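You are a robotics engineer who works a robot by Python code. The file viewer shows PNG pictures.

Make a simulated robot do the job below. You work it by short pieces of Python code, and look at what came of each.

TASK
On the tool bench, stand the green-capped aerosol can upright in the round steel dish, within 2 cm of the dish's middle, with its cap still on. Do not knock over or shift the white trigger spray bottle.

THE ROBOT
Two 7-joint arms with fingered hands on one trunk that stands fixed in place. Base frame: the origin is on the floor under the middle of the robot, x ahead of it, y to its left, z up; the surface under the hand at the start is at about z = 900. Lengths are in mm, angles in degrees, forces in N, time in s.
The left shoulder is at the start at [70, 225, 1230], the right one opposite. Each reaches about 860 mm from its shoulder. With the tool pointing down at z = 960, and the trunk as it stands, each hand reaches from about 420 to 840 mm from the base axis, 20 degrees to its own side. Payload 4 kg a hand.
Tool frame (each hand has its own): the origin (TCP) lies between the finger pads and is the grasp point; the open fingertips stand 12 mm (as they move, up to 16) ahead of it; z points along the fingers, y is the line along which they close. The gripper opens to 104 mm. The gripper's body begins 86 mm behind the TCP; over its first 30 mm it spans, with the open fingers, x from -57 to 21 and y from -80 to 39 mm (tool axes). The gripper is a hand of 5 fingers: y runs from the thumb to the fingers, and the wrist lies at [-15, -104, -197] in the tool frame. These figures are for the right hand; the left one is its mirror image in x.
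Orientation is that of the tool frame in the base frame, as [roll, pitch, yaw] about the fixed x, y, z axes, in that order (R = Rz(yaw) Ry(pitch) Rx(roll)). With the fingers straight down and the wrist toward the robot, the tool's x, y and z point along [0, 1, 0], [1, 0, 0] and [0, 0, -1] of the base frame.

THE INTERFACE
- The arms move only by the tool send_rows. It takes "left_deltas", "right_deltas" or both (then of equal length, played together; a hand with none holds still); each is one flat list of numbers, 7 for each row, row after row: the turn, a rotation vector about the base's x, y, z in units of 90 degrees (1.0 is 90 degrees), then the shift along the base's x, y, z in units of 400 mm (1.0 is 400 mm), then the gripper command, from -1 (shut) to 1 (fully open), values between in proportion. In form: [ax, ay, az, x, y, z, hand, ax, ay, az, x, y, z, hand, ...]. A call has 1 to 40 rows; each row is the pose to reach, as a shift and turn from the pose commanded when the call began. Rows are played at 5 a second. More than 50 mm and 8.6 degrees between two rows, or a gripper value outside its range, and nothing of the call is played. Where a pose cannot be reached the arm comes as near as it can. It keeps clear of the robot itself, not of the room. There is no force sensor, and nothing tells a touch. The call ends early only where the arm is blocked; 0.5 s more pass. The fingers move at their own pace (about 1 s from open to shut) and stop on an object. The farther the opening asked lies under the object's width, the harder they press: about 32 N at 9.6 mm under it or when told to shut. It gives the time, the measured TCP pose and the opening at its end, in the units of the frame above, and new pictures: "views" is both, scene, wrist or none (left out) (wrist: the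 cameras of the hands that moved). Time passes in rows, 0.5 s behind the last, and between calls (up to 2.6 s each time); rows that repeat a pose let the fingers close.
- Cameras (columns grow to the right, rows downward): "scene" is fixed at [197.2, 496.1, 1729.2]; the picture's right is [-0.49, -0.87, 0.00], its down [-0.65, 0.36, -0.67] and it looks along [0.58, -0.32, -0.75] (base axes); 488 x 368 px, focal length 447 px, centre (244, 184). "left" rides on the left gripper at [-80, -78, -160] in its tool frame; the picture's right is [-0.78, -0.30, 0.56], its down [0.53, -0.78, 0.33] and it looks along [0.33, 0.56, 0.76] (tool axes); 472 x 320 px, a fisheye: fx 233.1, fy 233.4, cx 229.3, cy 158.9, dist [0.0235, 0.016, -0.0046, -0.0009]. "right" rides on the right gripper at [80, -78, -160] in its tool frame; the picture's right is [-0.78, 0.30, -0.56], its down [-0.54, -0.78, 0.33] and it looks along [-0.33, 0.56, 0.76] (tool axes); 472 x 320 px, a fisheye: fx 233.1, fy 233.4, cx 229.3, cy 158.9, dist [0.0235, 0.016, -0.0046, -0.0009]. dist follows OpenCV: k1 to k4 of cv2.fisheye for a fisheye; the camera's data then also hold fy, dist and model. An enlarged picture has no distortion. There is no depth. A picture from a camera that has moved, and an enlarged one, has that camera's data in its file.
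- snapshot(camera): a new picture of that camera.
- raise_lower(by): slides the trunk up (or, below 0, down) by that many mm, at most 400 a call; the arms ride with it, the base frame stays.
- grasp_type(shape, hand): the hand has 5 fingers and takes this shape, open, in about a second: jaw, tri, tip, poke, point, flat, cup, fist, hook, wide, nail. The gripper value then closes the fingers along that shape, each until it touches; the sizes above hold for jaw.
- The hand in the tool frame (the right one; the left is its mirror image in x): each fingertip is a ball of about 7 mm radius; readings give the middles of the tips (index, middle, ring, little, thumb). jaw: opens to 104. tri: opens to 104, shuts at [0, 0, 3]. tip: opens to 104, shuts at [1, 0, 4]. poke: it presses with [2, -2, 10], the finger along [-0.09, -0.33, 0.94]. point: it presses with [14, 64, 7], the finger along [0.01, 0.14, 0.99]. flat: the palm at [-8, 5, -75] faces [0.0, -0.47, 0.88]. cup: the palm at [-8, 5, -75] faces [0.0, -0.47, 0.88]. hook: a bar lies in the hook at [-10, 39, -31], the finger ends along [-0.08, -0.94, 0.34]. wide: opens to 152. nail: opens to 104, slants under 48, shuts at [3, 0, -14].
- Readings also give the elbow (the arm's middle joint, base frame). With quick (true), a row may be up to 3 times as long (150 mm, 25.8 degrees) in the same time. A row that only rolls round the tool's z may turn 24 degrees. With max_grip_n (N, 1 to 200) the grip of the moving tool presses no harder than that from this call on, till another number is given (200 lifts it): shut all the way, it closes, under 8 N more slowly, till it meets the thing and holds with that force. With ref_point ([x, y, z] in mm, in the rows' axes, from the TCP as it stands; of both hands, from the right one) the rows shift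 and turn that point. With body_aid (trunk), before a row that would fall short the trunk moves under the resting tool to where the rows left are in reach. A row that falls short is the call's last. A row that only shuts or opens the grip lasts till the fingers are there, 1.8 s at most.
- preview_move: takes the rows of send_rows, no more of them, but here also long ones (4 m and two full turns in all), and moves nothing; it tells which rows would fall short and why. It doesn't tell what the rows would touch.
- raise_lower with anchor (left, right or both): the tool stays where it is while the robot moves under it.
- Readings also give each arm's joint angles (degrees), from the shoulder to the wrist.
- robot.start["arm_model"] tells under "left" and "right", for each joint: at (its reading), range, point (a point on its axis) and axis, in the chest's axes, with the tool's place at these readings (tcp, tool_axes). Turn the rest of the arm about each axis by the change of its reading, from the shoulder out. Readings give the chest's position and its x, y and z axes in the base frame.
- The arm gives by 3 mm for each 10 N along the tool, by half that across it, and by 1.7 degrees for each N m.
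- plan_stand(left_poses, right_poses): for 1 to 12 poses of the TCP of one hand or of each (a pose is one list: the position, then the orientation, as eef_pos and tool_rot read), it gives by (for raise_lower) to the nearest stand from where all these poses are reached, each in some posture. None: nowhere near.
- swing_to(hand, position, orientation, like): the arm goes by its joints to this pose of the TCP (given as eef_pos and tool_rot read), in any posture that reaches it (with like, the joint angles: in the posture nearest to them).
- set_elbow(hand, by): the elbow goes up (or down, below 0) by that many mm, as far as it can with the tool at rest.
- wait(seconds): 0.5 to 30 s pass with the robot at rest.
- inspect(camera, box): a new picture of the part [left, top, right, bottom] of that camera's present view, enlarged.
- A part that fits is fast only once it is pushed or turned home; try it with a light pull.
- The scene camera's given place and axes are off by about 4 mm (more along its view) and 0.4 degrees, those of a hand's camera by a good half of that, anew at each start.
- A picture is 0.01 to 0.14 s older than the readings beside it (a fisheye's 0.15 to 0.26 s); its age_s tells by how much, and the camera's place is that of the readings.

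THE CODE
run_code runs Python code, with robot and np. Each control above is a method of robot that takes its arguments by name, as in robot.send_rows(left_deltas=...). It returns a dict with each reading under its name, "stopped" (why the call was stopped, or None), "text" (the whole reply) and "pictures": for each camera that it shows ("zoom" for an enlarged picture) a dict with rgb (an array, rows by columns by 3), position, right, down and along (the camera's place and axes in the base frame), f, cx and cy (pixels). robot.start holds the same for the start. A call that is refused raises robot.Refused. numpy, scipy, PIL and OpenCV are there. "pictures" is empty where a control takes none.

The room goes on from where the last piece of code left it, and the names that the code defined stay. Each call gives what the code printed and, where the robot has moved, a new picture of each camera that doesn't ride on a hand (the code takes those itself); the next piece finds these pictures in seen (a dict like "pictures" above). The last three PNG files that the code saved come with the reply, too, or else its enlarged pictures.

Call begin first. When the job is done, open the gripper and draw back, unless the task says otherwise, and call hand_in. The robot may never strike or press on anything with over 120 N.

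Request:
begin()

```text
The code runs in /workdir/runs/start0.
time_s: 0.0
left_eef_pos: [421.8, 441.9, 1135.8]
left_tool_rot: [180.0, 0.0, 90.0]
left_grip_width: 103.6
left_shape: jaw
left_fingertips: [[-6.2, 57.9, 2.1], [11.5, 58.8, 4.6], [28.5, 60.4, 0.2], [42.9, 57.6, -18.9], [-0.1, -58.4, 2.2]]
left_joint angles: [5.7, 70.8, 30.4, 120.2, 74.6, -96.1, 19.4]
left_elbow: [98.7, 542.7, 1134.4]
right_eef_pos: [604.0, -88.1, 1117.3]
right_tool_rot: [-179.9, 0.0, 90.0]
right_grip_width: 103.7
right_shape: jaw
right_fingertips: [[6.2, 57.4, 3.1], [-11.3, 59.1, 3.7], [-28.1, 58.9, 0.4], [-42.9, 56.8, -19.0], [-1.0, -58.9, 1.7]]
right_joint angles: [75.8, 24.1, -55.4, 97.1, 45.1, -100.5, 54.0]
right_elbow: [369.0, -347.8, 1165.5]
trunk travel left (down, up): [-725.0, 215.0]
chest position: [0.2, 0.4, 1229.6]
chest axes: [[1.0, 0.0, -0.0002], [0.0, 1.0, -0.0001], [0.0002, 0.0001, 1.0]]
at 0 s; pictures: scene
```

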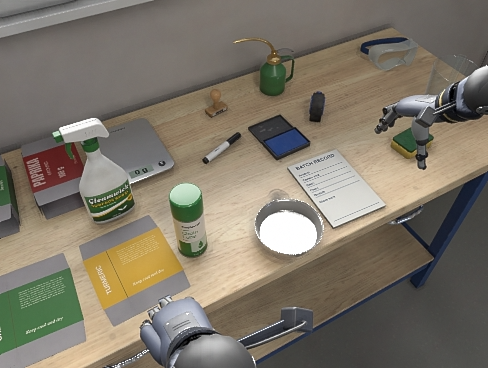

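```python
import numpy as np, cv2
from PIL import Image
print(robot.start.keys())
s=robot.start['pictures']['scene']
print({k:v for k,v in s.items() if k!='rgb'})
print(robot.start['arm_model'])
r=robot.inspect(camera='scene', box=[140,160,340,280])
z=r['pictures']['zoom']; print({k:v for k,v in z.items() if k!='rgb'}, z['rgb'].shape)
Image.fromarray(z['rgb']).save('z1.png')
for c in ['left','right']:
    r=robot.snapshot(camera=c)
    p=r['pictures'][c]; print({k:v for k,v in p.items() if k!='rgb'})
    Image.fromarray(p['rgb']).resize((944,640),Image.LANCZOS).save(c+'.png')
```

```text
dict_keys(['stopped', 'text', 'time_s', 'left_eef_pos', 'left_tool_rot', 'left_grip_width', 'left_shape', 'left_fingertips', 'left_joint angles', 'left_elbow', 'right_eef_pos', 'right_tool_rot', 'right_grip_width', 'right_shape', 'right_fingertips', 'right_joint angles', 'right_elbow', 'trunk travel left (down, up)', 'chest position', 'chest axes', 'pictures', 'arm_model'])
{'position': array([ 197.2,  496.1, 1729.2]), 'right': array([-0.487 , -0.8734,  0.    ]), 'down': array([-0.652 ,  0.3636, -0.6654]), 'along': array([ 0.5812, -0.3241, -0.7465]), 'f': 446.7, 'cx': 244.0, 'cy': 184.0, 'age_s': 0.045}
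{'left': {'at': [5.65, 70.76, 30.39, 120.16, 74.6, -96.09, 19.39], 'range': [[-66.0, 170.0], [-23.0, 147.0], [-147.0, 147.0], [2.0, 144.0], [-164.0, 164.0], [-115.0, 115.0], [-172.0, 172.0]], 'point': [[69.8, 154.8, 0.1], [69.8, 224.8, 0.1], [73.0, 318.3, -32.3], [96.7, 539.7, -96.8], [173.4, 525.0, -32.5], [317.8, 455.4, 104.4], [350.9, 455.4, 60.5]], 'axis': [[0.0, -1.0, -0.0001], [0.9951, 0.0, 0.0987], [-0.0325, -0.9442, 0.3278], [0.5838, -0.2841, -0.7605], [-0.6851, 0.3303, -0.6493], [-0.265, -0.9432, -0.2002], [-0.602, -0.0004, 0.7985]], 'slides': [False, False, False, False, False, False, False], 'tcp': [422.3, 440.4, -92.8], 'tool_axes': [[-0.0002, 1.0, 0.0004], [1.0, 0.0002, 0.0002], [0.0002, 0.0004, -1.0]]}, 'right': {'at': [75.81, 24.1, -55.35, 97.09, 45.12, -100.45, 53.98], 'range': [[-66.0, 170.0], [-23.0, 147.0], [-147.0, 147.0], [2.0, 144.0], [-164.0, 164.0], [-115.0, 115.0], [-172.0, 172.0]], 'point': [[69.8, -155.2, 0.1], [69.8, -225.2, 0.0], [157.4, -265.6, -22.1], [371.1, -344.9, -64.4], [424.8, -272.2, -18.8], [499.0, -104.5, 85.2], [532.1, -104.5, 41.2]], 'axis': [[0.0, -1.0, -0.0001], [-0.245, 0.0001, -0.9695], [0.885, -0.4083, -0.2237], [-0.0235, -0.5191, 0.8544], [0.3521, 0.7955, 0.4931], [0.6464, -0.5877, 0.4866], [0.6018, 0.0006, -0.7987]], 'slides': [False, False, False, False, False, False, False], 'tcp': [603.4, -89.4, -112.1], 'tool_axes': [[-0.0008, 1.0, 0.0002], [1.0, 0.0008, -0.0001], [-0.0001, 0.0002, -1.0]]}}
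{'position': array([ 197.2,  496.1, 1729.2]), 'right': array([-0.487 , -0.8734,  0.    ]), 'down': array([-0.652 ,  0.3636, -0.6654]), 'along': array([ 0.5812, -0.3241, -0.7465]), 'f': 1089.9, 'cx': 253.8, 'cy': 96.2, 'age_s': 0.045} (368, 488, 3)
{'position': array([ 343.2,  360.8, 1297.4]), 'right': array([-0.296 , -0.7766, -0.5562]), 'down': array([-0.777 ,  0.5343, -0.3326]), 'along': array([ 0.5554,  0.3337, -0.7616]), 'f': 233.1, 'cx': 229.3, 'cy': 158.9, 'fy': 233.4, 'dist': array([ 0.0235,  0.016 , -0.0046, -0.0009]), 'model': 'fisheye', 'age_s': 0.194}
{'position': array([ 526.6,   -8.4, 1277.3]), 'right': array([ 0.2977, -0.7761,  0.5558]), 'down': array([-0.7767, -0.5354, -0.3318]), 'along': array([ 0.5551, -0.333 , -0.7622]), 'f': 233.1, 'cx': 229.3, 'cy': 158.9, 'fy': 233.4, 'dist': array([ 0.0235,  0.016 , -0.0046, -0.0009]), 'model': 'fisheye', 'age_s': 0.206}
at 0 s; pictures: z1.png, left.png, right.png
```

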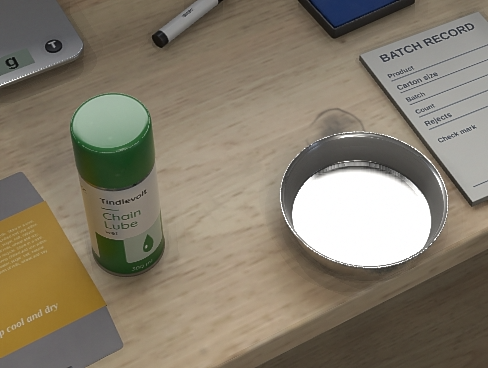

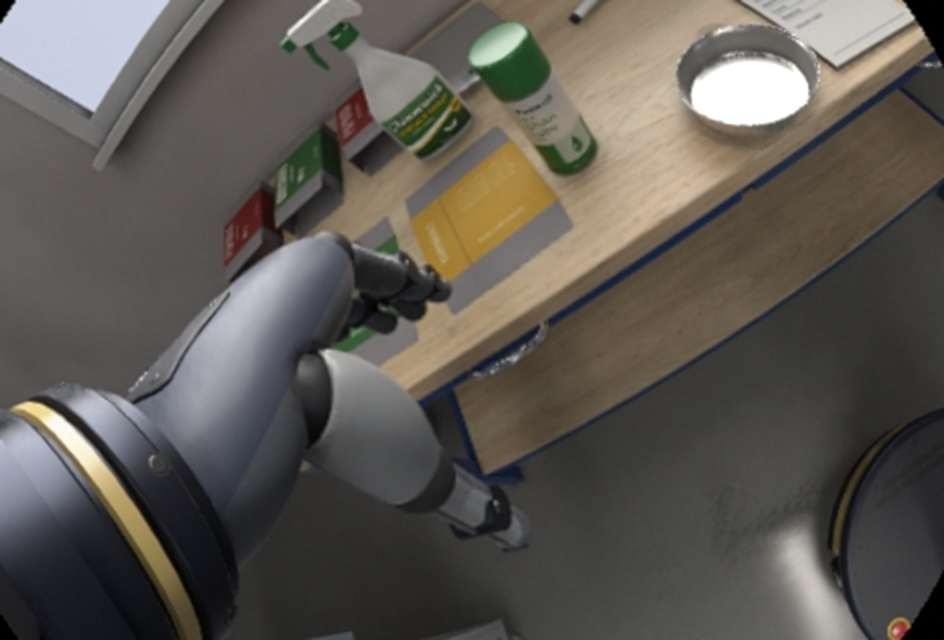

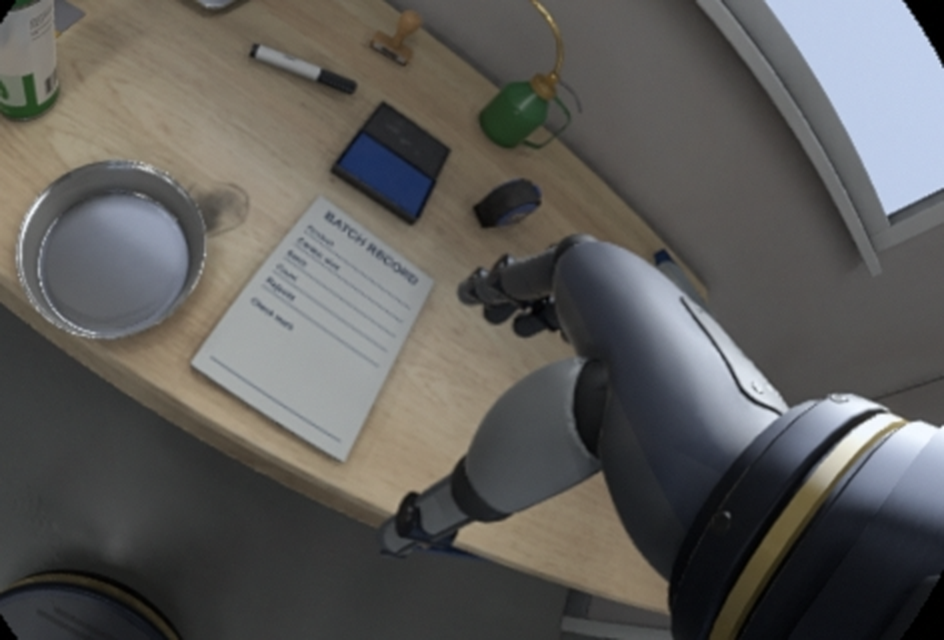

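```python
from scipy.spatial.transform import Rotation as Rot
def ray(p,u,v):
    if p.get('model')=='fisheye':
        K=np.array([[p['f'],0,p['cx']],[0,p['fy'],p['cy']],[0,0,1.]])
        xy=cv2.fisheye.undistortPoints(np.array([[[u,v]]],float),K,np.array(p['dist'],float))[0,0]
    else:
        xy=[(u-p['cx'])/p['f'],(v-p['cy'])/p.get('fy',p['f'])]
    d=p['right']*xy[0]+p['down']*xy[1]+p['along']
    return np.array(p['position'],float), d/np.linalg.norm(d)
def onz(p,u,v,z):
    o,d=ray(p,u,v); return o+d*(z-o[2])/d[2]
def proj(p,X):
    X=np.atleast_2d(np.array(X,float))-p['position']
    c=np.stack([X@p['right'],X@p['down'],X@p['along']],1)
    if p.get('model')=='fisheye':
        r=np.hypot(c[:,0],c[:,1]); th=np.arctan2(r,c[:,2]); k=p['dist']
        td=th*(1+k[0]*th**2+k[1]*th**4+k[2]*th**6+k[3]*th**8)
        return np.stack([p['cx']+p['f']*td*c[:,0]/r,p['cy']+p['fy']*td*c[:,1]/r],1)
    return np.stack([p['cx']+p['f']*c[:,0]/c[:,2],p['cy']+p.get('fy',p['f'])*c[:,1]/c[:,2]],1)
def tri(obs):
    A=np.zeros((3,3));b=np.zeros(3)
    for p,u,v in obs:
        o,d=ray(p,u,v);M=np.eye(3)-np.outer(d,d);A+=M;b+=M@o
    X=np.linalg.solve(A,b)
    return X,[float(np.linalg.norm(np.cross(X-ray(p,u,v)[0],ray(p,u,v)[1]))) for p,u,v in obs]
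def zoom(cam,box,name,scale=2):
    p=robot.inspect(camera=cam,box=box)['pictures']['zoom']
    h,w=p['rgb'].shape[:2]
    Image.fromarray(p['rgb']).resize((w*scale,h*scale),Image.LANCZOS).save(name)
    return p
zS=zoom('scene',[150,170,340,275],'zS.png')
zL=zoom('left',[220,0,420,100],'zL.png')
zR=zoom('right',[0,0,190,180],'zR.png')
for p in (zS,zL,zR): print({k:v for k,v in p.items() if k!='rgb'},p['rgb'].shape)
```

```text
{'position': array([ 197.2,  496.1, 1729.2]), 'right': array([-0.487 , -0.8734,  0.    ]), 'down': array([-0.652 ,  0.3636, -0.6654]), 'along': array([ 0.5812, -0.3241, -0.7465]), 'f': 1147.3, 'cx': 241.4, 'cy': 85.1, 'age_s': 0.045} (368, 488, 3)
{'position': array([ 343.2,  360.8, 1297.4]), 'right': array([-0.296 , -0.7766, -0.5562]), 'down': array([-0.777 ,  0.5343, -0.3326]), 'along': array([ 0.5554,  0.3337, -0.7616]), 'f': 357.8, 'cx': 16.5, 'cy': 471.3, 'age_s': 0.194} (472, 472, 3)
{'position': array([ 526.6,   -8.4, 1277.3]), 'right': array([ 0.2977, -0.7761,  0.5558]), 'down': array([-0.7767, -0.5354, -0.3318]), 'along': array([ 0.5551, -0.333 , -0.7622]), 'f': 207.5, 'cx': 444.7, 'cy': 444.7, 'age_s': 0.206} (472, 472, 3)
at 0 s; pictures: zS.png, zL.png, zR.png
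```

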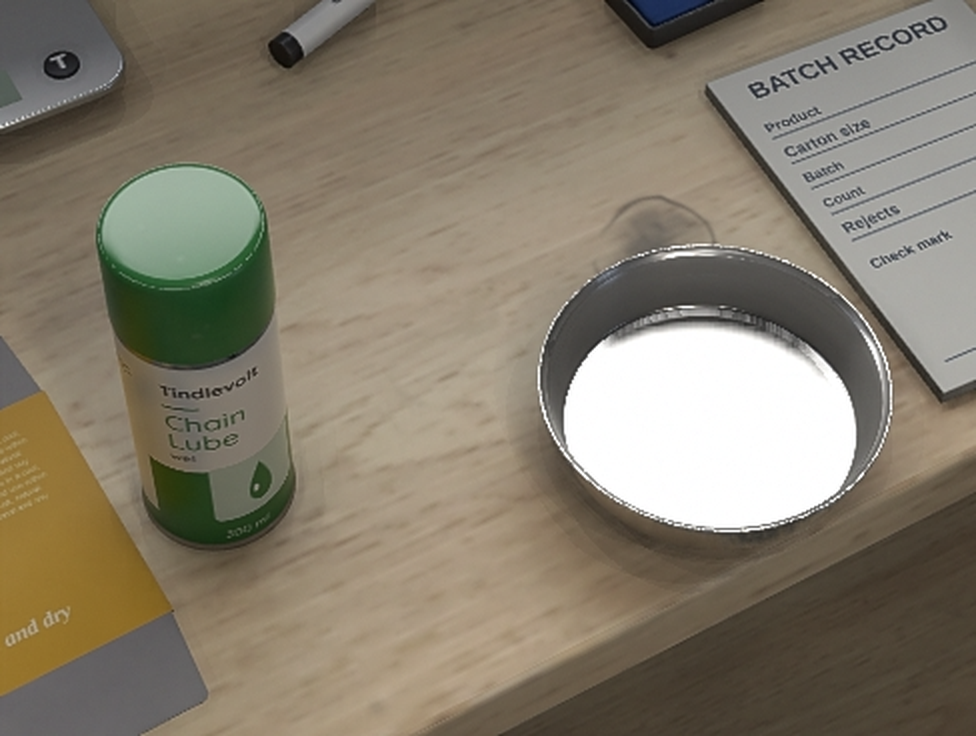

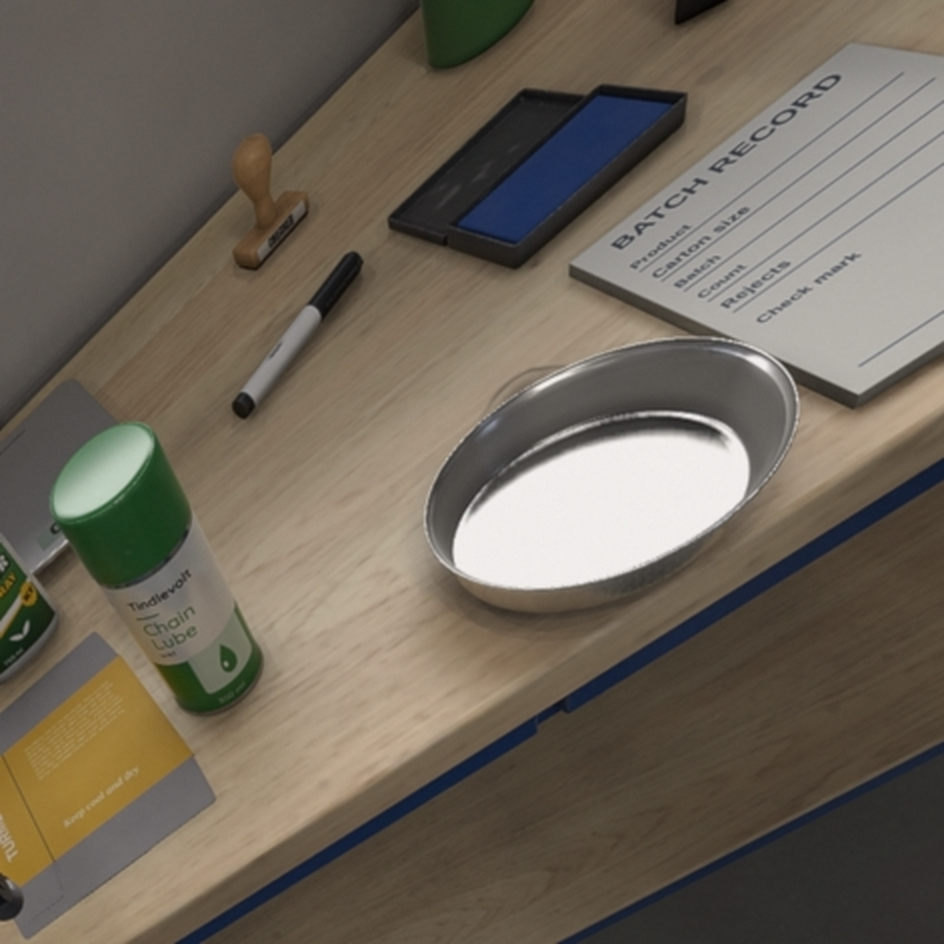

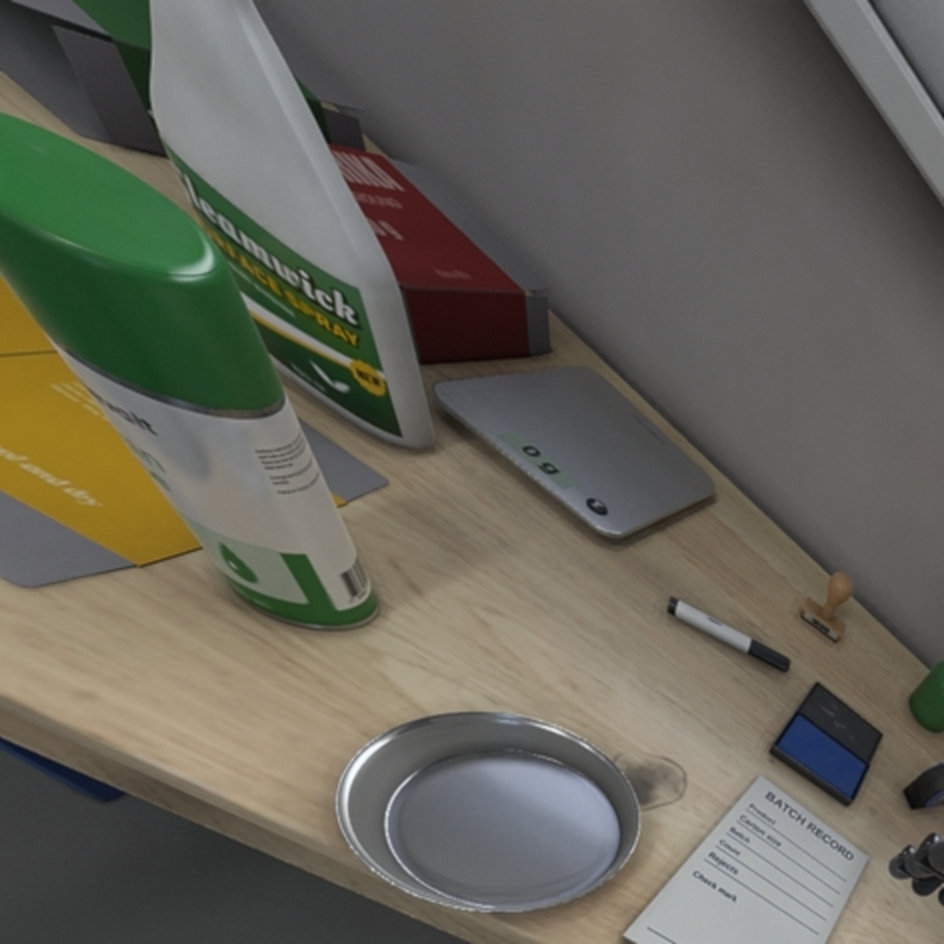

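```python
from scipy.optimize import least_squares
def H(u,v): return (u/2-0.25,v/2-0.25)
def T(*obs): return tri([(p,*H(u,v)) for p,(u,v) in obs])
print('marker',T((zS,(285,50)),(zL,(243,404)),(zR,(674,605))))
print('pad TL',T((zS,(707,85)),(zL,(570,266)),(zR,(762,776))))
print('pad BL',T((zS,(943,394)),(zL,(857,399)),(zR,(626,936))))
print('card',T((zS,(208,697)),(zL,(214,799))))
print('card yellow',T((zS,(171,611)),(zL,(193,756)),(zR,(139,566))))
def fitcircle(obs,x0):
    def res(x):
        out=[]
        for p,pts in obs:
            for u,v in pts:
                P=onz(p,*H(u,v),x[2]); out.append(np.hypot(P[0]-x[0],P[1]-x[1])-x[3])
        return out
    r=least_squares(res,x0); return r.x.round(1),np.round(r.fun,1)
print('rim',fitcircle([(zS,[(539,380),(700,245),(892,395),(730,531),(590,283),(830,285),(590,477),(850,485)]),
 (zL,[(424,520),(700,338),(799,405),(520,589),(560,372),(700,535)]),
 (zR,[(336,800),(480,712),(640,820),(490,911),(400,880),(590,750)])],[550,150,940,70]))
print('floor',fitcircle([(zS,[(565,420),(700,313),(856,430)]),
 (zL,[(453,550),(670,414),(750,475)]),
 (zR,[(387,815),(500,752),(622,830),(510,903)])],[550,150,900,60]))
print('cap',fitcircle([(zS,[(98,230),(185,163),(268,220),(185,288)]),
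 (zL,[(52,500),(130,423),(157,450),(80,521)]),
 (zR,[(214,255),(170,273),(100,160),(60,235)])],[600,300,1050,27]))
print('base',fitcircle([(zS,[(146,510),(220,549),(296,495),(270,535),(170,537)]),
 (zL,[(180,703),(210,714),(250,694),(263,665)]),
 (zR,[(378,605),(330,630),(270,618),(240,597)])],[600,300,900,27]))
s=robot.start['pictures']['scene']
print('bottle',onz(s,108,215,900),onz(s,92,220,900),onz(s,133,207,900))
print('edge',onz(zS,*H(430,730),900),onz(zS,*H(970,455),900))
```

```text
marker (array([951.13934063, 189.21283901, 908.17995803]), [3.744401559268873, 0.8340136867674455, 4.110997858527072])
pad TL (array([831.64994383,  14.95524253, 902.92453634]), [3.9051526390313525, 1.1852431136015653, 3.4554988439524865])
pad BL (array([621.28443242,  25.38203454, 901.90931421]), [4.0367880434221375, 2.124442515089214, 3.6264520003309726])
card (array([643.94595881, 373.41267669, 906.10508409]), [2.3111748866105155, 2.311174886610651])
card yellow (array([688.08630831, 368.95981132, 898.9014602 ]), [4.6628883861646075, 2.324184007768232, 5.165995190714755])
rim (array([654.2, 127.5, 940.3,  74.1]), array([ 1.7,  5.9, -0.2, -3.6,  4.1,  4.1, -3.1, -3.7,  3.3, -2.3, -1.4,
        2.9, -1.5,  0.4,  2.2, -3.7, -1.1,  4. ,  0.8, -8.7]))
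floor (array([655.1, 128.1, 906.9,  63.6]), array([-0.5,  3.6,  0.6,  1.6, -1.2, -0.7,  1.9, -3.8, -0.8, -0.7]))
cap (array([ 738.1,  323.8, 1069.7,   30.2]), array([ 1.9,  5.5,  2.2, -3.7,  4. ,  0.2, -0. ,  0.8, -6.7, -0.6, -6.2,
        2.6]))
base (array([-569778.1,  130584.3,     905.7,  585173.8]), array([ 17.8, -10. ,   7.4,  -9.1,   1.7,   9. , -13.6, -14.5,   3.2,
        38.7,   3. , -15.9, -17.7]))
bottle [912.9477791  461.62549035 900.        ] [916.79943021 498.58454261 900.        ] [907.32700292 402.27025358 900.        ]
edge [592.86092145 299.73752691 900.        ] [594.44473417  31.65184327 900.        ]
at 0 s; pictures: none, as the robot has not moved
```

```python
def H(u,v): return (u/2,v/2)
def Rside(yaw,pitch):
    y,p=np.radians(yaw),np.radians(pitch)
    z=np.array([np.cos(p)*np.cos(y),np.cos(p)*np.sin(y),-np.sin(p)])
    yy=np.array([-np.sin(y),np.cos(y),0]); x=np.cross(yy,z)
    return Rot.from_matrix(np.stack([x,yy,z],1))
def eul(R): return R.as_euler('xyz',degrees=True)
cmd={'p':np.array(robot.start['left_eef_pos'],float),'R':Rot.from_euler('xyz',robot.start['left_tool_rot'],degrees=True),'g':1.0}
def rows_to(way,step=25,astep=6,smooth=True):
    p0,R0=cmd['p'],cmd['R']; p,R,g=p0,R0,cmd['g']; rows=[]
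    for (p1,R1,g1) in way:
        p1=np.array(p1,float); rv=(R1*R.inv()).as_rotvec()
        n=int(max(1,np.ceil(np.linalg.norm(p1-p)/step),np.ceil(np.degrees(np.linalg.norm(rv))/astep)))
        for i in range(1,n+1):
            t=i/n
            pi=p+(p1-p)*t; Ri=Rot.from_rotvec(rv*t)*R
            rows+=list((Ri*R0.inv()).as_rotvec()/(np.pi/2))+list((pi-p0)/400)+[g+(g1-g)*t]
        p,R,g=p1,R1,g1
    return [float(x) for x in rows],(p,R,g)
def show(r):
    for k in ['stopped','time_s','left_eef_pos','left_tool_rot','left_grip_width','left_fingertips','left_joint angles','left_elbow','chest position']: print(k,r.get(k))
def go(way,step=25,astep=6,**kw):
    rows,(p,R,g)=rows_to(way,step,astep)
    r=robot.send_rows(left_deltas=rows,**kw)
    cmd.update(p=p,R=R,g=g); show(r); print('cmd',p.round(1),eul(R).round(1))
    return r
print('cap low',fitcircle([(zS,[(118,338),(180,368),(245,352),(274,315)]),
 (zL,[(108,588),(150,571),(180,544),(192,520)]),
 (zR,[(62,348),(150,393),(250,413),(284,398)])],[736,320,1020,28]))
for p,pts in [(zS,[(146,510),(220,549),(296,495),(270,535),(170,537)]),(zL,[(180,703),(210,714),(250,694),(263,665)]),(zR,[(378,605),(330,630),(270,618),(240,597)])]:
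    print([onz(p,*H(u,v),901)[:2].round() for u,v in pts])
Rg=Rside(-35,22); print(eul(Rg))
can=np.array([736,320.]); dish=np.array([654,128.])
dh=np.array([np.cos(np.radians(-35)),np.sin(np.radians(-35)),0])
pre=np.array([*can,1060])-140*dh
print(pre)
rows,_=rows_to([(pre,Rg,1),([*can,997],Rg,1),([*can,1070],Rg,1),([*dish,1070],Rg,1),([*dish,1000],Rg,1),(np.array([*dish,1050])-120*dh,Rg,1)],step=48,astep=8)
print(len(rows)/7)
print(robot.preview_move(left_deltas=rows)['text'])
```

```text
cap low (array([ 734.9,  324.6, 1025. ,   31.1]), array([ 0.1, -4.3, -3. , -0.3,  2.8, -3.1, -2.4, -1.3,  6.2,  4.8,  1.4,
       -1. ]))
[array([742., 357.]), array([709., 337.]), array([718., 298.]), array([705., 316.]), array([725., 353.])]
[array([735., 358.]), array([708., 346.]), array([701., 318.]), array([715., 301.])]
[array([749., 297.]), array([711., 294.]), array([696., 313.]), array([698., 330.])]
[-180.   68.  145.]
[ 621.3187138   400.30070109 1060.        ]
27.0
every row is in reach
left fingertips at the last pose, as now bent (base frame): [[594.0, 240.0, 1056.0], [590.0, 244.0, 1039.0], [582.0, 251.0, 1025.0], [561.0, 262.0, 1018.0], [524.0, 146.0, 1050.0]]
at 0 s; pictures: scene
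```

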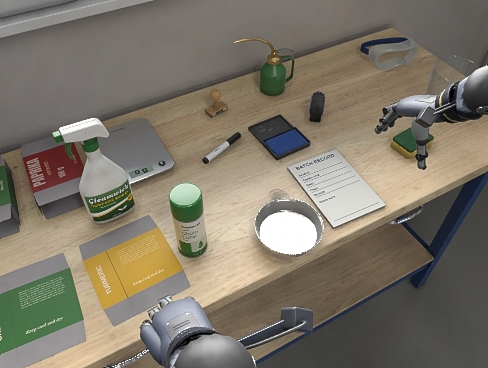

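```python
r=go([(pre,Rg,1),(pre,Rg,1),(pre,Rg,1)],step=20,astep=5,views='wrist')
pL=r['pictures']['left']
Image.fromarray(pL['rgb']).resize((944,640),Image.LANCZOS).save('left.png')
uv=proj(pL,[[*can,900],[*can,1070],[*dish,940]]); print(uv)
```

```text
stopped None
time_s 4.2
left_eef_pos [622.1, 400.5, 1060.8]
left_tool_rot [179.7, 67.8, 144.6]
left_grip_width 103.6
left_fingertips [[-6.2, 57.9, 2.1], [11.5, 58.8, 4.6], [28.5, 60.4, 0.2], [42.9, 57.6, -18.9], [-0.1, -58.4, 2.2]]
left_joint angles [13.6, 24.0, 19.0, 108.6, 30.3, -55.9, 69.5]
left_elbow [157.3, 365.8, 947.0]
chest position [-0.0, 0.6, 1229.6]
cmd [ 621.3  400.3 1060. ] [-180.   68.  145.]
[[248.92170869 249.0991927 ]
 [327.00479115 194.65354449]
 [328.52244193 351.28489889]]
at 4 s; pictures: scene, left.png
```

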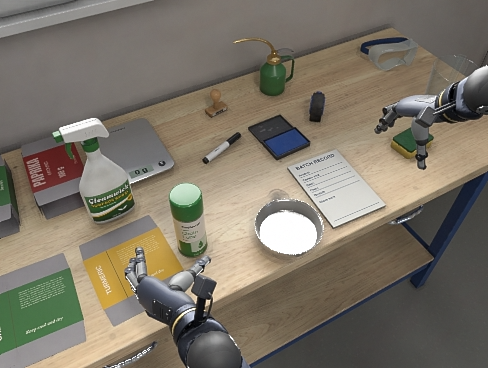

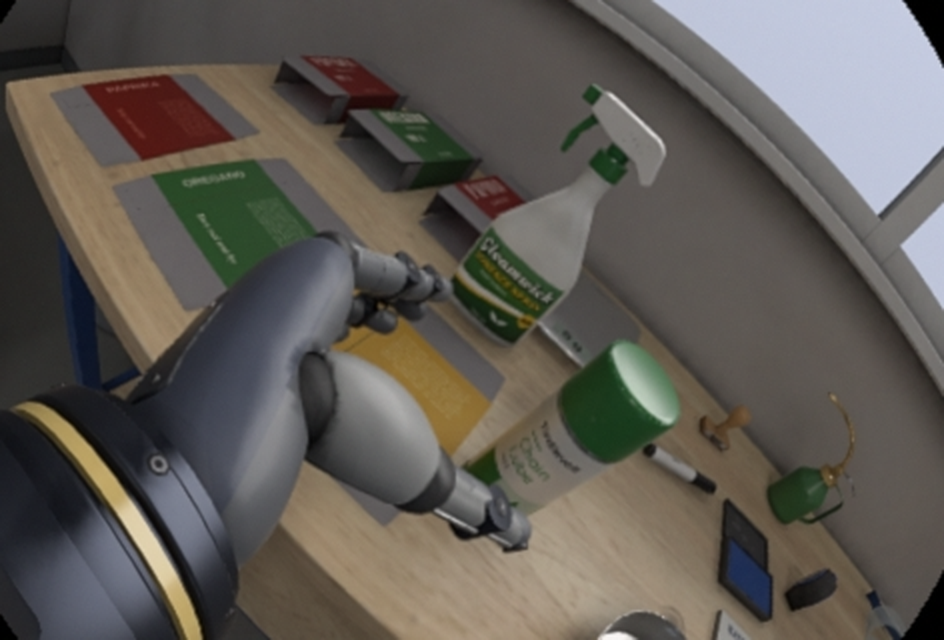

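```python
zL2=zoom('left',[215,150,355,290],'zL2.png')
zB0=zoom('scene',[20,100,200,235],'zB0.png')
print({k:v for k,v in zL2.items() if k!='rgb'})
```

```text
{'position': array([ 481.8,  401.6, 1195.1]), 'right': array([ 0.491 , -0.7074,  0.5084]), 'down': array([-0.3586, -0.6959, -0.6222]), 'along': array([ 0.7939,  0.1232, -0.5954]), 'f': 643.2, 'cx': 44.0, 'cy': 26.6, 'age_s': 0.165}
at 4 s; pictures: zL2.png, zB0.png
```

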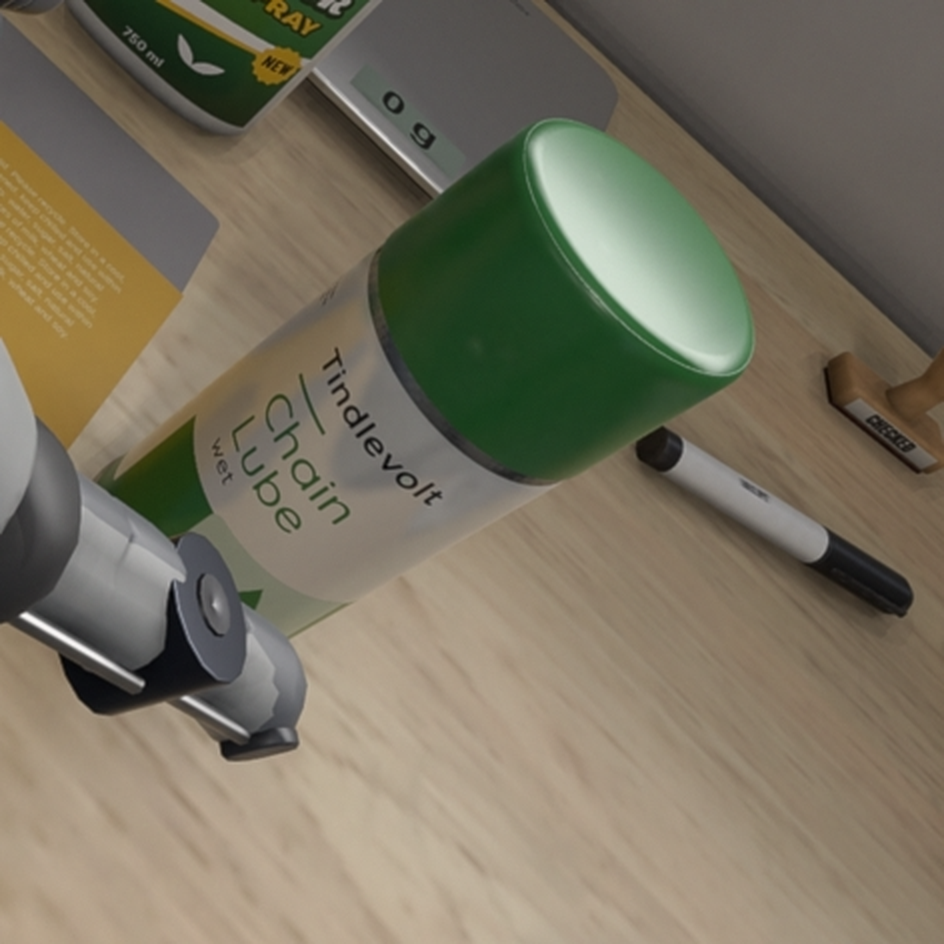

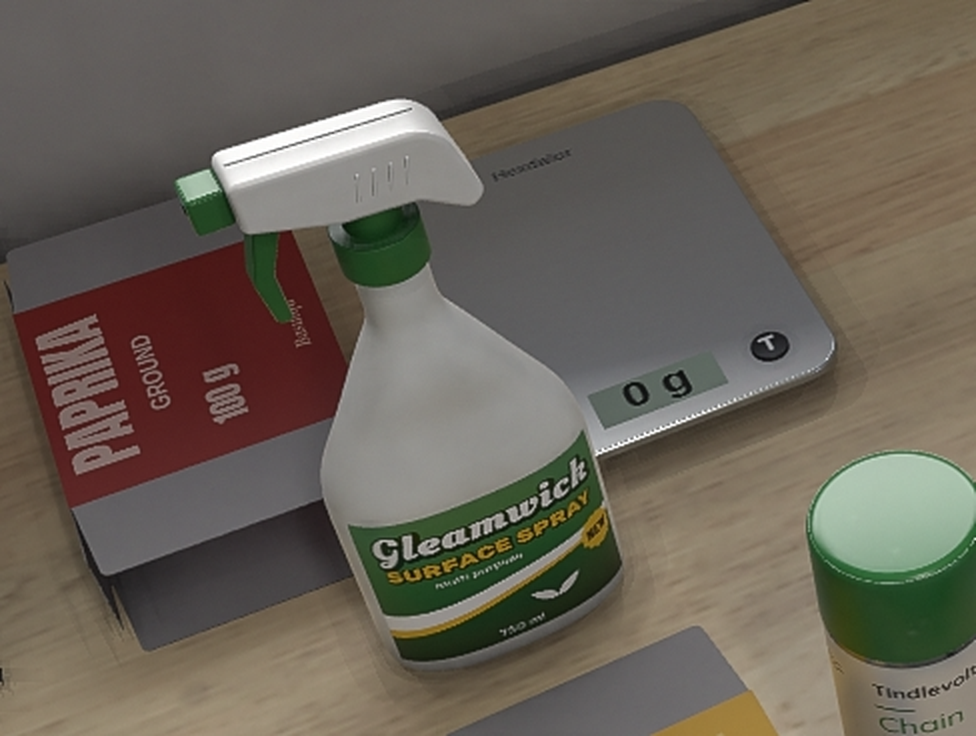

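```python
sil={'L2':(zL2,[(372,258),(200,397),(500,150)],[(555,485),(350,603),(700,402)]),
 'L':(zL,[(58,525),(103,588),(170,692)],[(160,445),(193,518),(260,650)]),
 'R':(zR,[(5,275),(60,347),(220,578)],[(225,265),(284,398),(370,585)]),
 'S':(zS,[(98,245),(117,335),(144,505)],[(269,225),(277,320),(296,480)])}
def sd(p,u,v,c):
    o,d=ray(p,*H(u,v)); h=d[:2]/np.linalg.norm(d[:2]); w=c-o[:2]
    return h[0]*w[1]-h[1]*w[0]
for keys in (['L2','L','R','S'],['L2','L','R'],['L2','R']):
    def res(x): return [abs(sd(sil[k][0],u,v,x[:2]))-x[2] for k in keys for side in sil[k][1:] for u,v in side]
    f=least_squares(res,[736,322,29]); print(keys,f.x.round(1),f.fun.round(1))
c=f.x
def zcyl(p,u,v,c):
    o,d=ray(p,*H(u,v)); w=o[:2]-c[:2]; a=d[:2]@d[:2]; b=w@d[:2]; q=b*b-a*(w@w-c[2]**2)
    t=(-b-np.sqrt(max(q,0)))/a; return (o+t*d).round(1)
print('seam',zcyl(zL2,420,400,c),zcyl(zL,150,571,c),zcyl(zR,150,393,c))
print('top',zcyl(zL2,595,295,c),zcyl(zR,100,258,c))
print('base',zcyl(zL,235,706,c),zcyl(zR,290,624,c))
```

```text
['L2', 'L', 'R', 'S'] [731.3 327.1  31.5] [ 0.2  0.7  0.6 -1.1 -1.4 -0.9  0.2 -0.7  1.2 -0.3 -1.5 -0.3 -0.4 -1.1
  2.2  0.3  0.   0.9 -1.4 -2.   0.5  1.8  0.9  1.6]
['L2', 'L', 'R'] [731.8 327.6  31.4] [-0.4  0.1 -0.  -0.4 -0.7 -0.1 -0.3 -1.3  0.7  0.4 -0.8  0.4 -0.2 -0.8
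  2.4  0.2 -0.   0.9]
['L2', 'R'] [731.8 327.8  31.5] [-0.6 -0.1 -0.2 -0.3 -0.6 -0.1 -0.3 -0.9  2.3  0.2 -0.1  0.8]
seam [ 701.4  335.8 1026.7] [ 700.8  333.  1030.4] [ 706.1  309.6 1022.2]
top [ 700.8  333.4 1073.2] [ 712.6  302.8 1068.4]
base [700.4 330.3 901. ] [703.7 313.6 892. ]
at 4 s; pictures: none, as the robot has not moved
```

```python
can=np.array([732,327.5])
G=np.array([*can,1000])+3*dh
r=go([(G-100*dh+[0,0,10],Rg,1),(G-55*dh,Rg,1),(G-55*dh,Rg,1)],step=15,views='wrist')
pL=r['pictures']['left']
Image.fromarray(pL['rgb']).resize((944,640),Image.LANCZOS).save('left.png')
zz=zoom('scene',[120,170,280,290],'zS2.png')
```

```text
stopped None
time_s 6.6
left_eef_pos [691.4, 355.0, 1001.5]
left_tool_rot [179.7, 67.8, 144.6]
left_grip_width 103.6
left_fingertips [[-6.2, 57.9, 2.1], [11.5, 58.8, 4.6], [28.5, 60.4, 0.2], [42.9, 57.6, -18.9], [-0.1, -58.4, 2.2]]
left_joint angles [20.0, 15.9, 11.6, 94.2, 21.5, -44.8, 67.1]
left_elbow [197.2, 318.4, 941.9]
chest position [0.1, 0.4, 1229.6]
cmd [ 689.4  357.3 1000. ] [-180.   68.  145.]
at 7 s; pictures: scene, left.png, zS2.png
```

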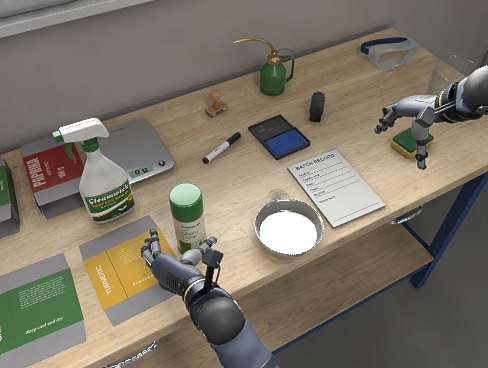

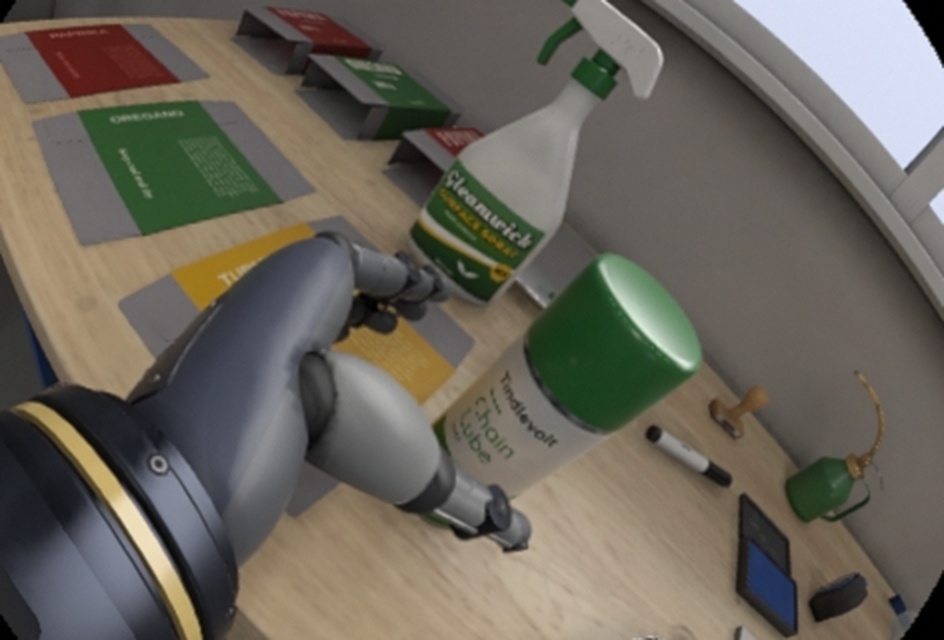

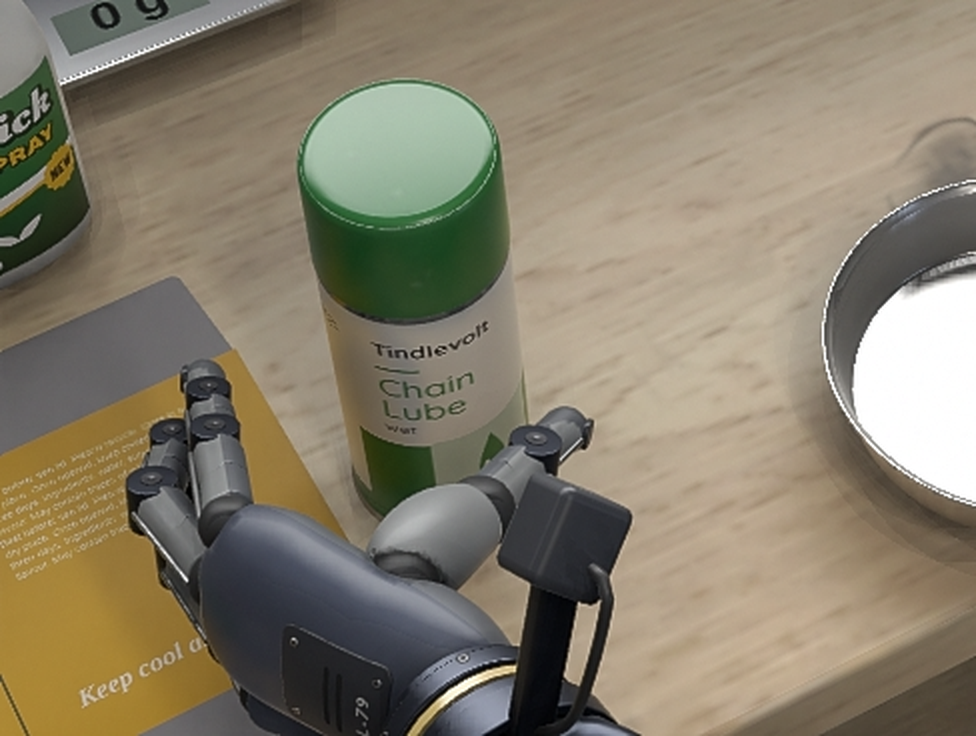

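```python
off=np.array(r['left_eef_pos'])-cmd['p']; print(off)
G=np.array([*can,1000])+4*dh-off
r=go([(G,Rg,1),(G,Rg,1),(G,Rg,1)],step=10,views='wrist')
pL=r['pictures']['left']
Image.fromarray(pL['rgb']).resize((944,640),Image.LANCZOS).save('left.png')
zz=zoom('scene',[120,170,280,290],'zS2.png')
```

```text
[ 1.9959063  -2.32597469  1.5       ]
stopped None
time_s 8.3
left_eef_pos [733.9, 325.2, 999.2]
left_tool_rot [179.7, 67.8, 144.6]
left_grip_width 103.6
left_fingertips [[-6.2, 57.9, 2.1], [11.5, 58.8, 4.6], [28.5, 60.4, 0.2], [42.9, 57.6, -18.9], [-0.1, -58.4, 2.2]]
left_joint angles [26.9, 11.5, 8.8, 85.8, 15.7, -42.0, 67.6]
left_elbow [234.0, 294.8, 951.8]
chest position [0.1, 0.3, 1229.6]
cmd [733.3 327.5 998.5] [-180.   68.  145.]
at 8 s; pictures: scene, left.png, zS2.png
```

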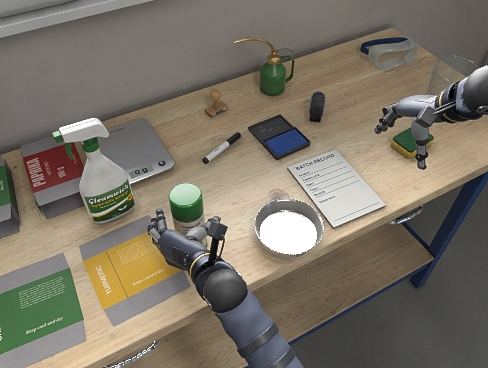

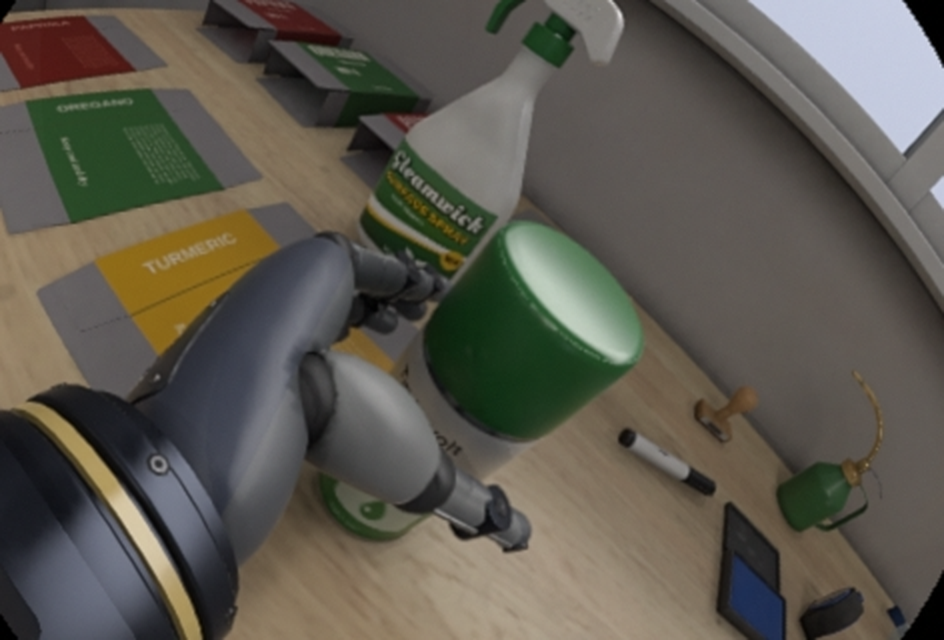

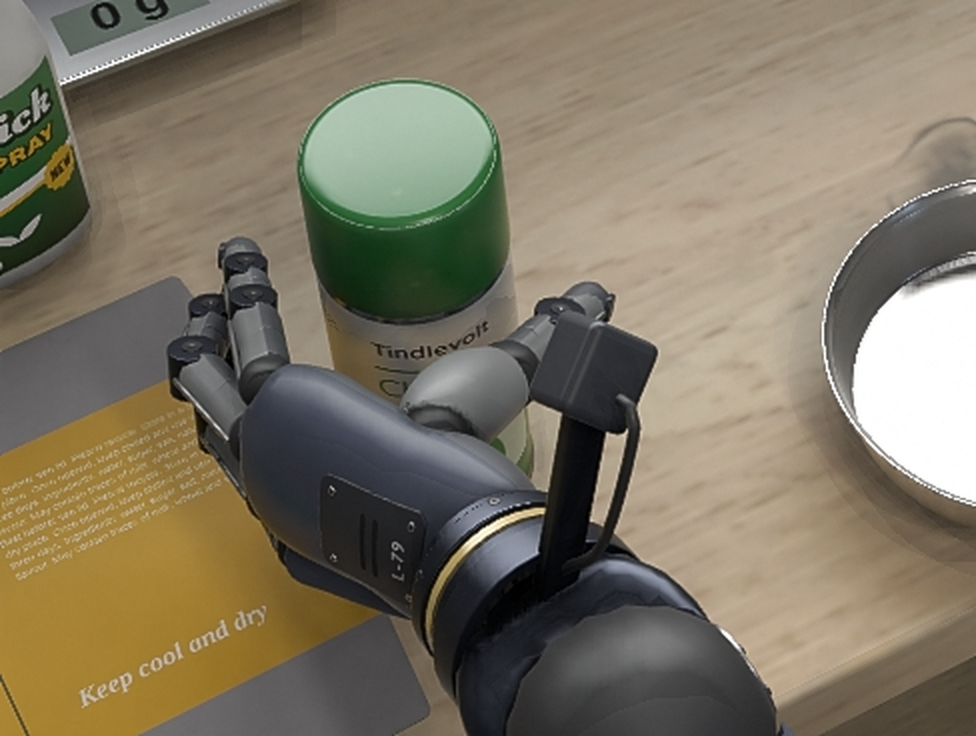

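```python
pL_open=pL
r=go([(G,Rg,g) for g in (0.7,0.45,0.35,0.28,0.21,0.14,0.07,0.0,-0.1,-0.3,-0.3,-0.3)],views='wrist',max_grip_n=30)
pL=r['pictures']['left']; pL_grip=pL
Image.fromarray(pL['rgb']).resize((944,640),Image.LANCZOS).save('left.png')
zz=zoom('scene',[120,170,280,290],'zS2.png')
```

```text
stopped None
time_s 12.9
left_eef_pos [734.0, 325.1, 999.1]
left_tool_rot [179.6, 67.8, 144.5]
left_grip_width 52.1
left_fingertips [[-5.8, 35.7, 3.9], [11.7, 37.6, 4.3], [28.0, 37.0, 0.3], [42.7, 32.1, -12.5], [-0.1, -35.9, 2.9]]
left_joint angles [26.8, 11.5, 8.7, 85.8, 15.7, -41.9, 67.5]
left_elbow [234.0, 294.8, 951.8]
chest position [0.2, 0.2, 1229.6]
cmd [733.3 327.5 998.5] [-180.   68.  145.]
at 13 s; pictures: scene, left.png, zS2.png
```

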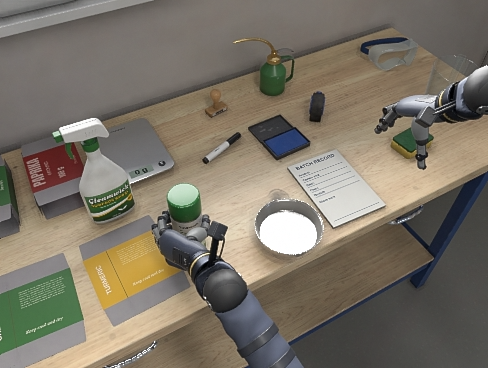

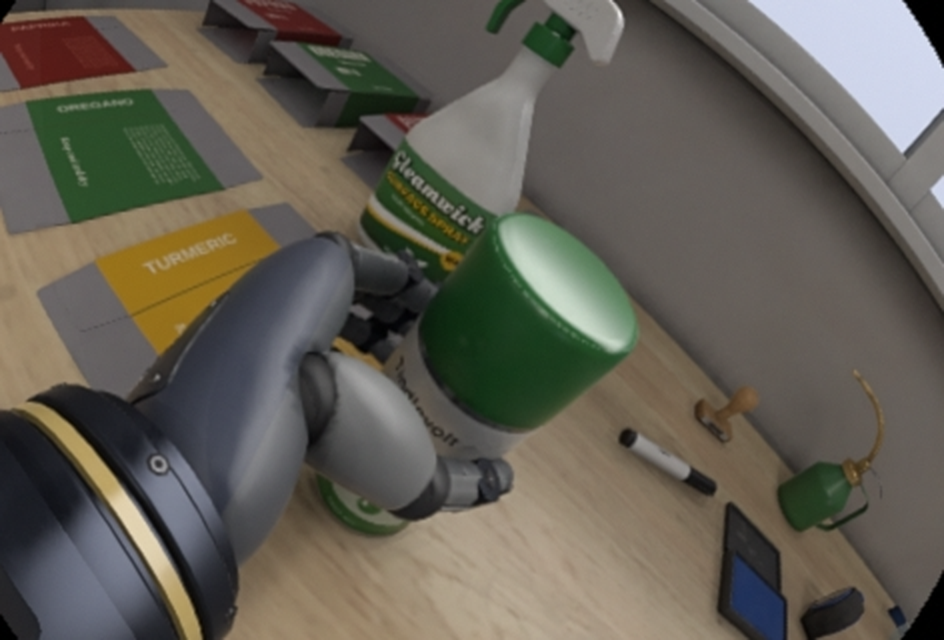

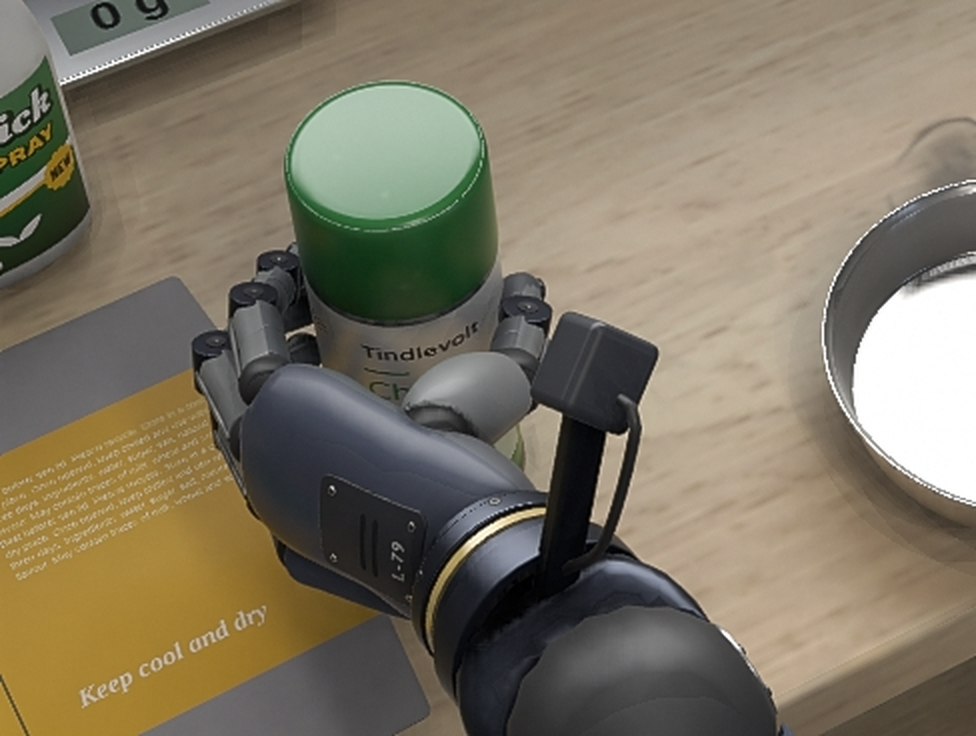

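```python
g=-0.3
r=go([(G+[0,0,4],Rg,g),(G+[0,0,12],Rg,g),(G+[0,0,75],Rg,g),(G+[0,0,75],Rg,g),(G+[0,0,75],Rg,g)],step=11,views='wrist')
pL=r['pictures']['left']; pL_lift=pL; r_lift=r
Image.fromarray(pL['rgb']).resize((944,640),Image.LANCZOS).save('left.png')
zS3=zoom('scene',[120,130,340,295],'zS3.png')
zR3=zoom('right',[0,0,130,180],'zR3.png')
```

```text
stopped None
time_s 15.0
left_eef_pos [735.5, 326.2, 1074.3]
left_tool_rot [-180.0, 67.9, 144.9]
left_grip_width 48.7
left_fingertips [[-7.2, 33.7, 4.0], [12.0, 36.7, 4.2], [27.1, 37.2, -0.7], [42.7, 32.1, -12.5], [-0.3, -33.1, 2.8]]
left_joint angles [32.8, 12.9, 8.5, 91.1, 14.4, -53.1, 70.3]
left_elbow [260.3, 304.1, 968.4]
chest position [1.1, -0.4, 1230.1]
cmd [ 733.3  327.5 1073.5] [-180.   68.  145.]
at 15 s; pictures: scene, left.png, zS3.png, zR3.png
```

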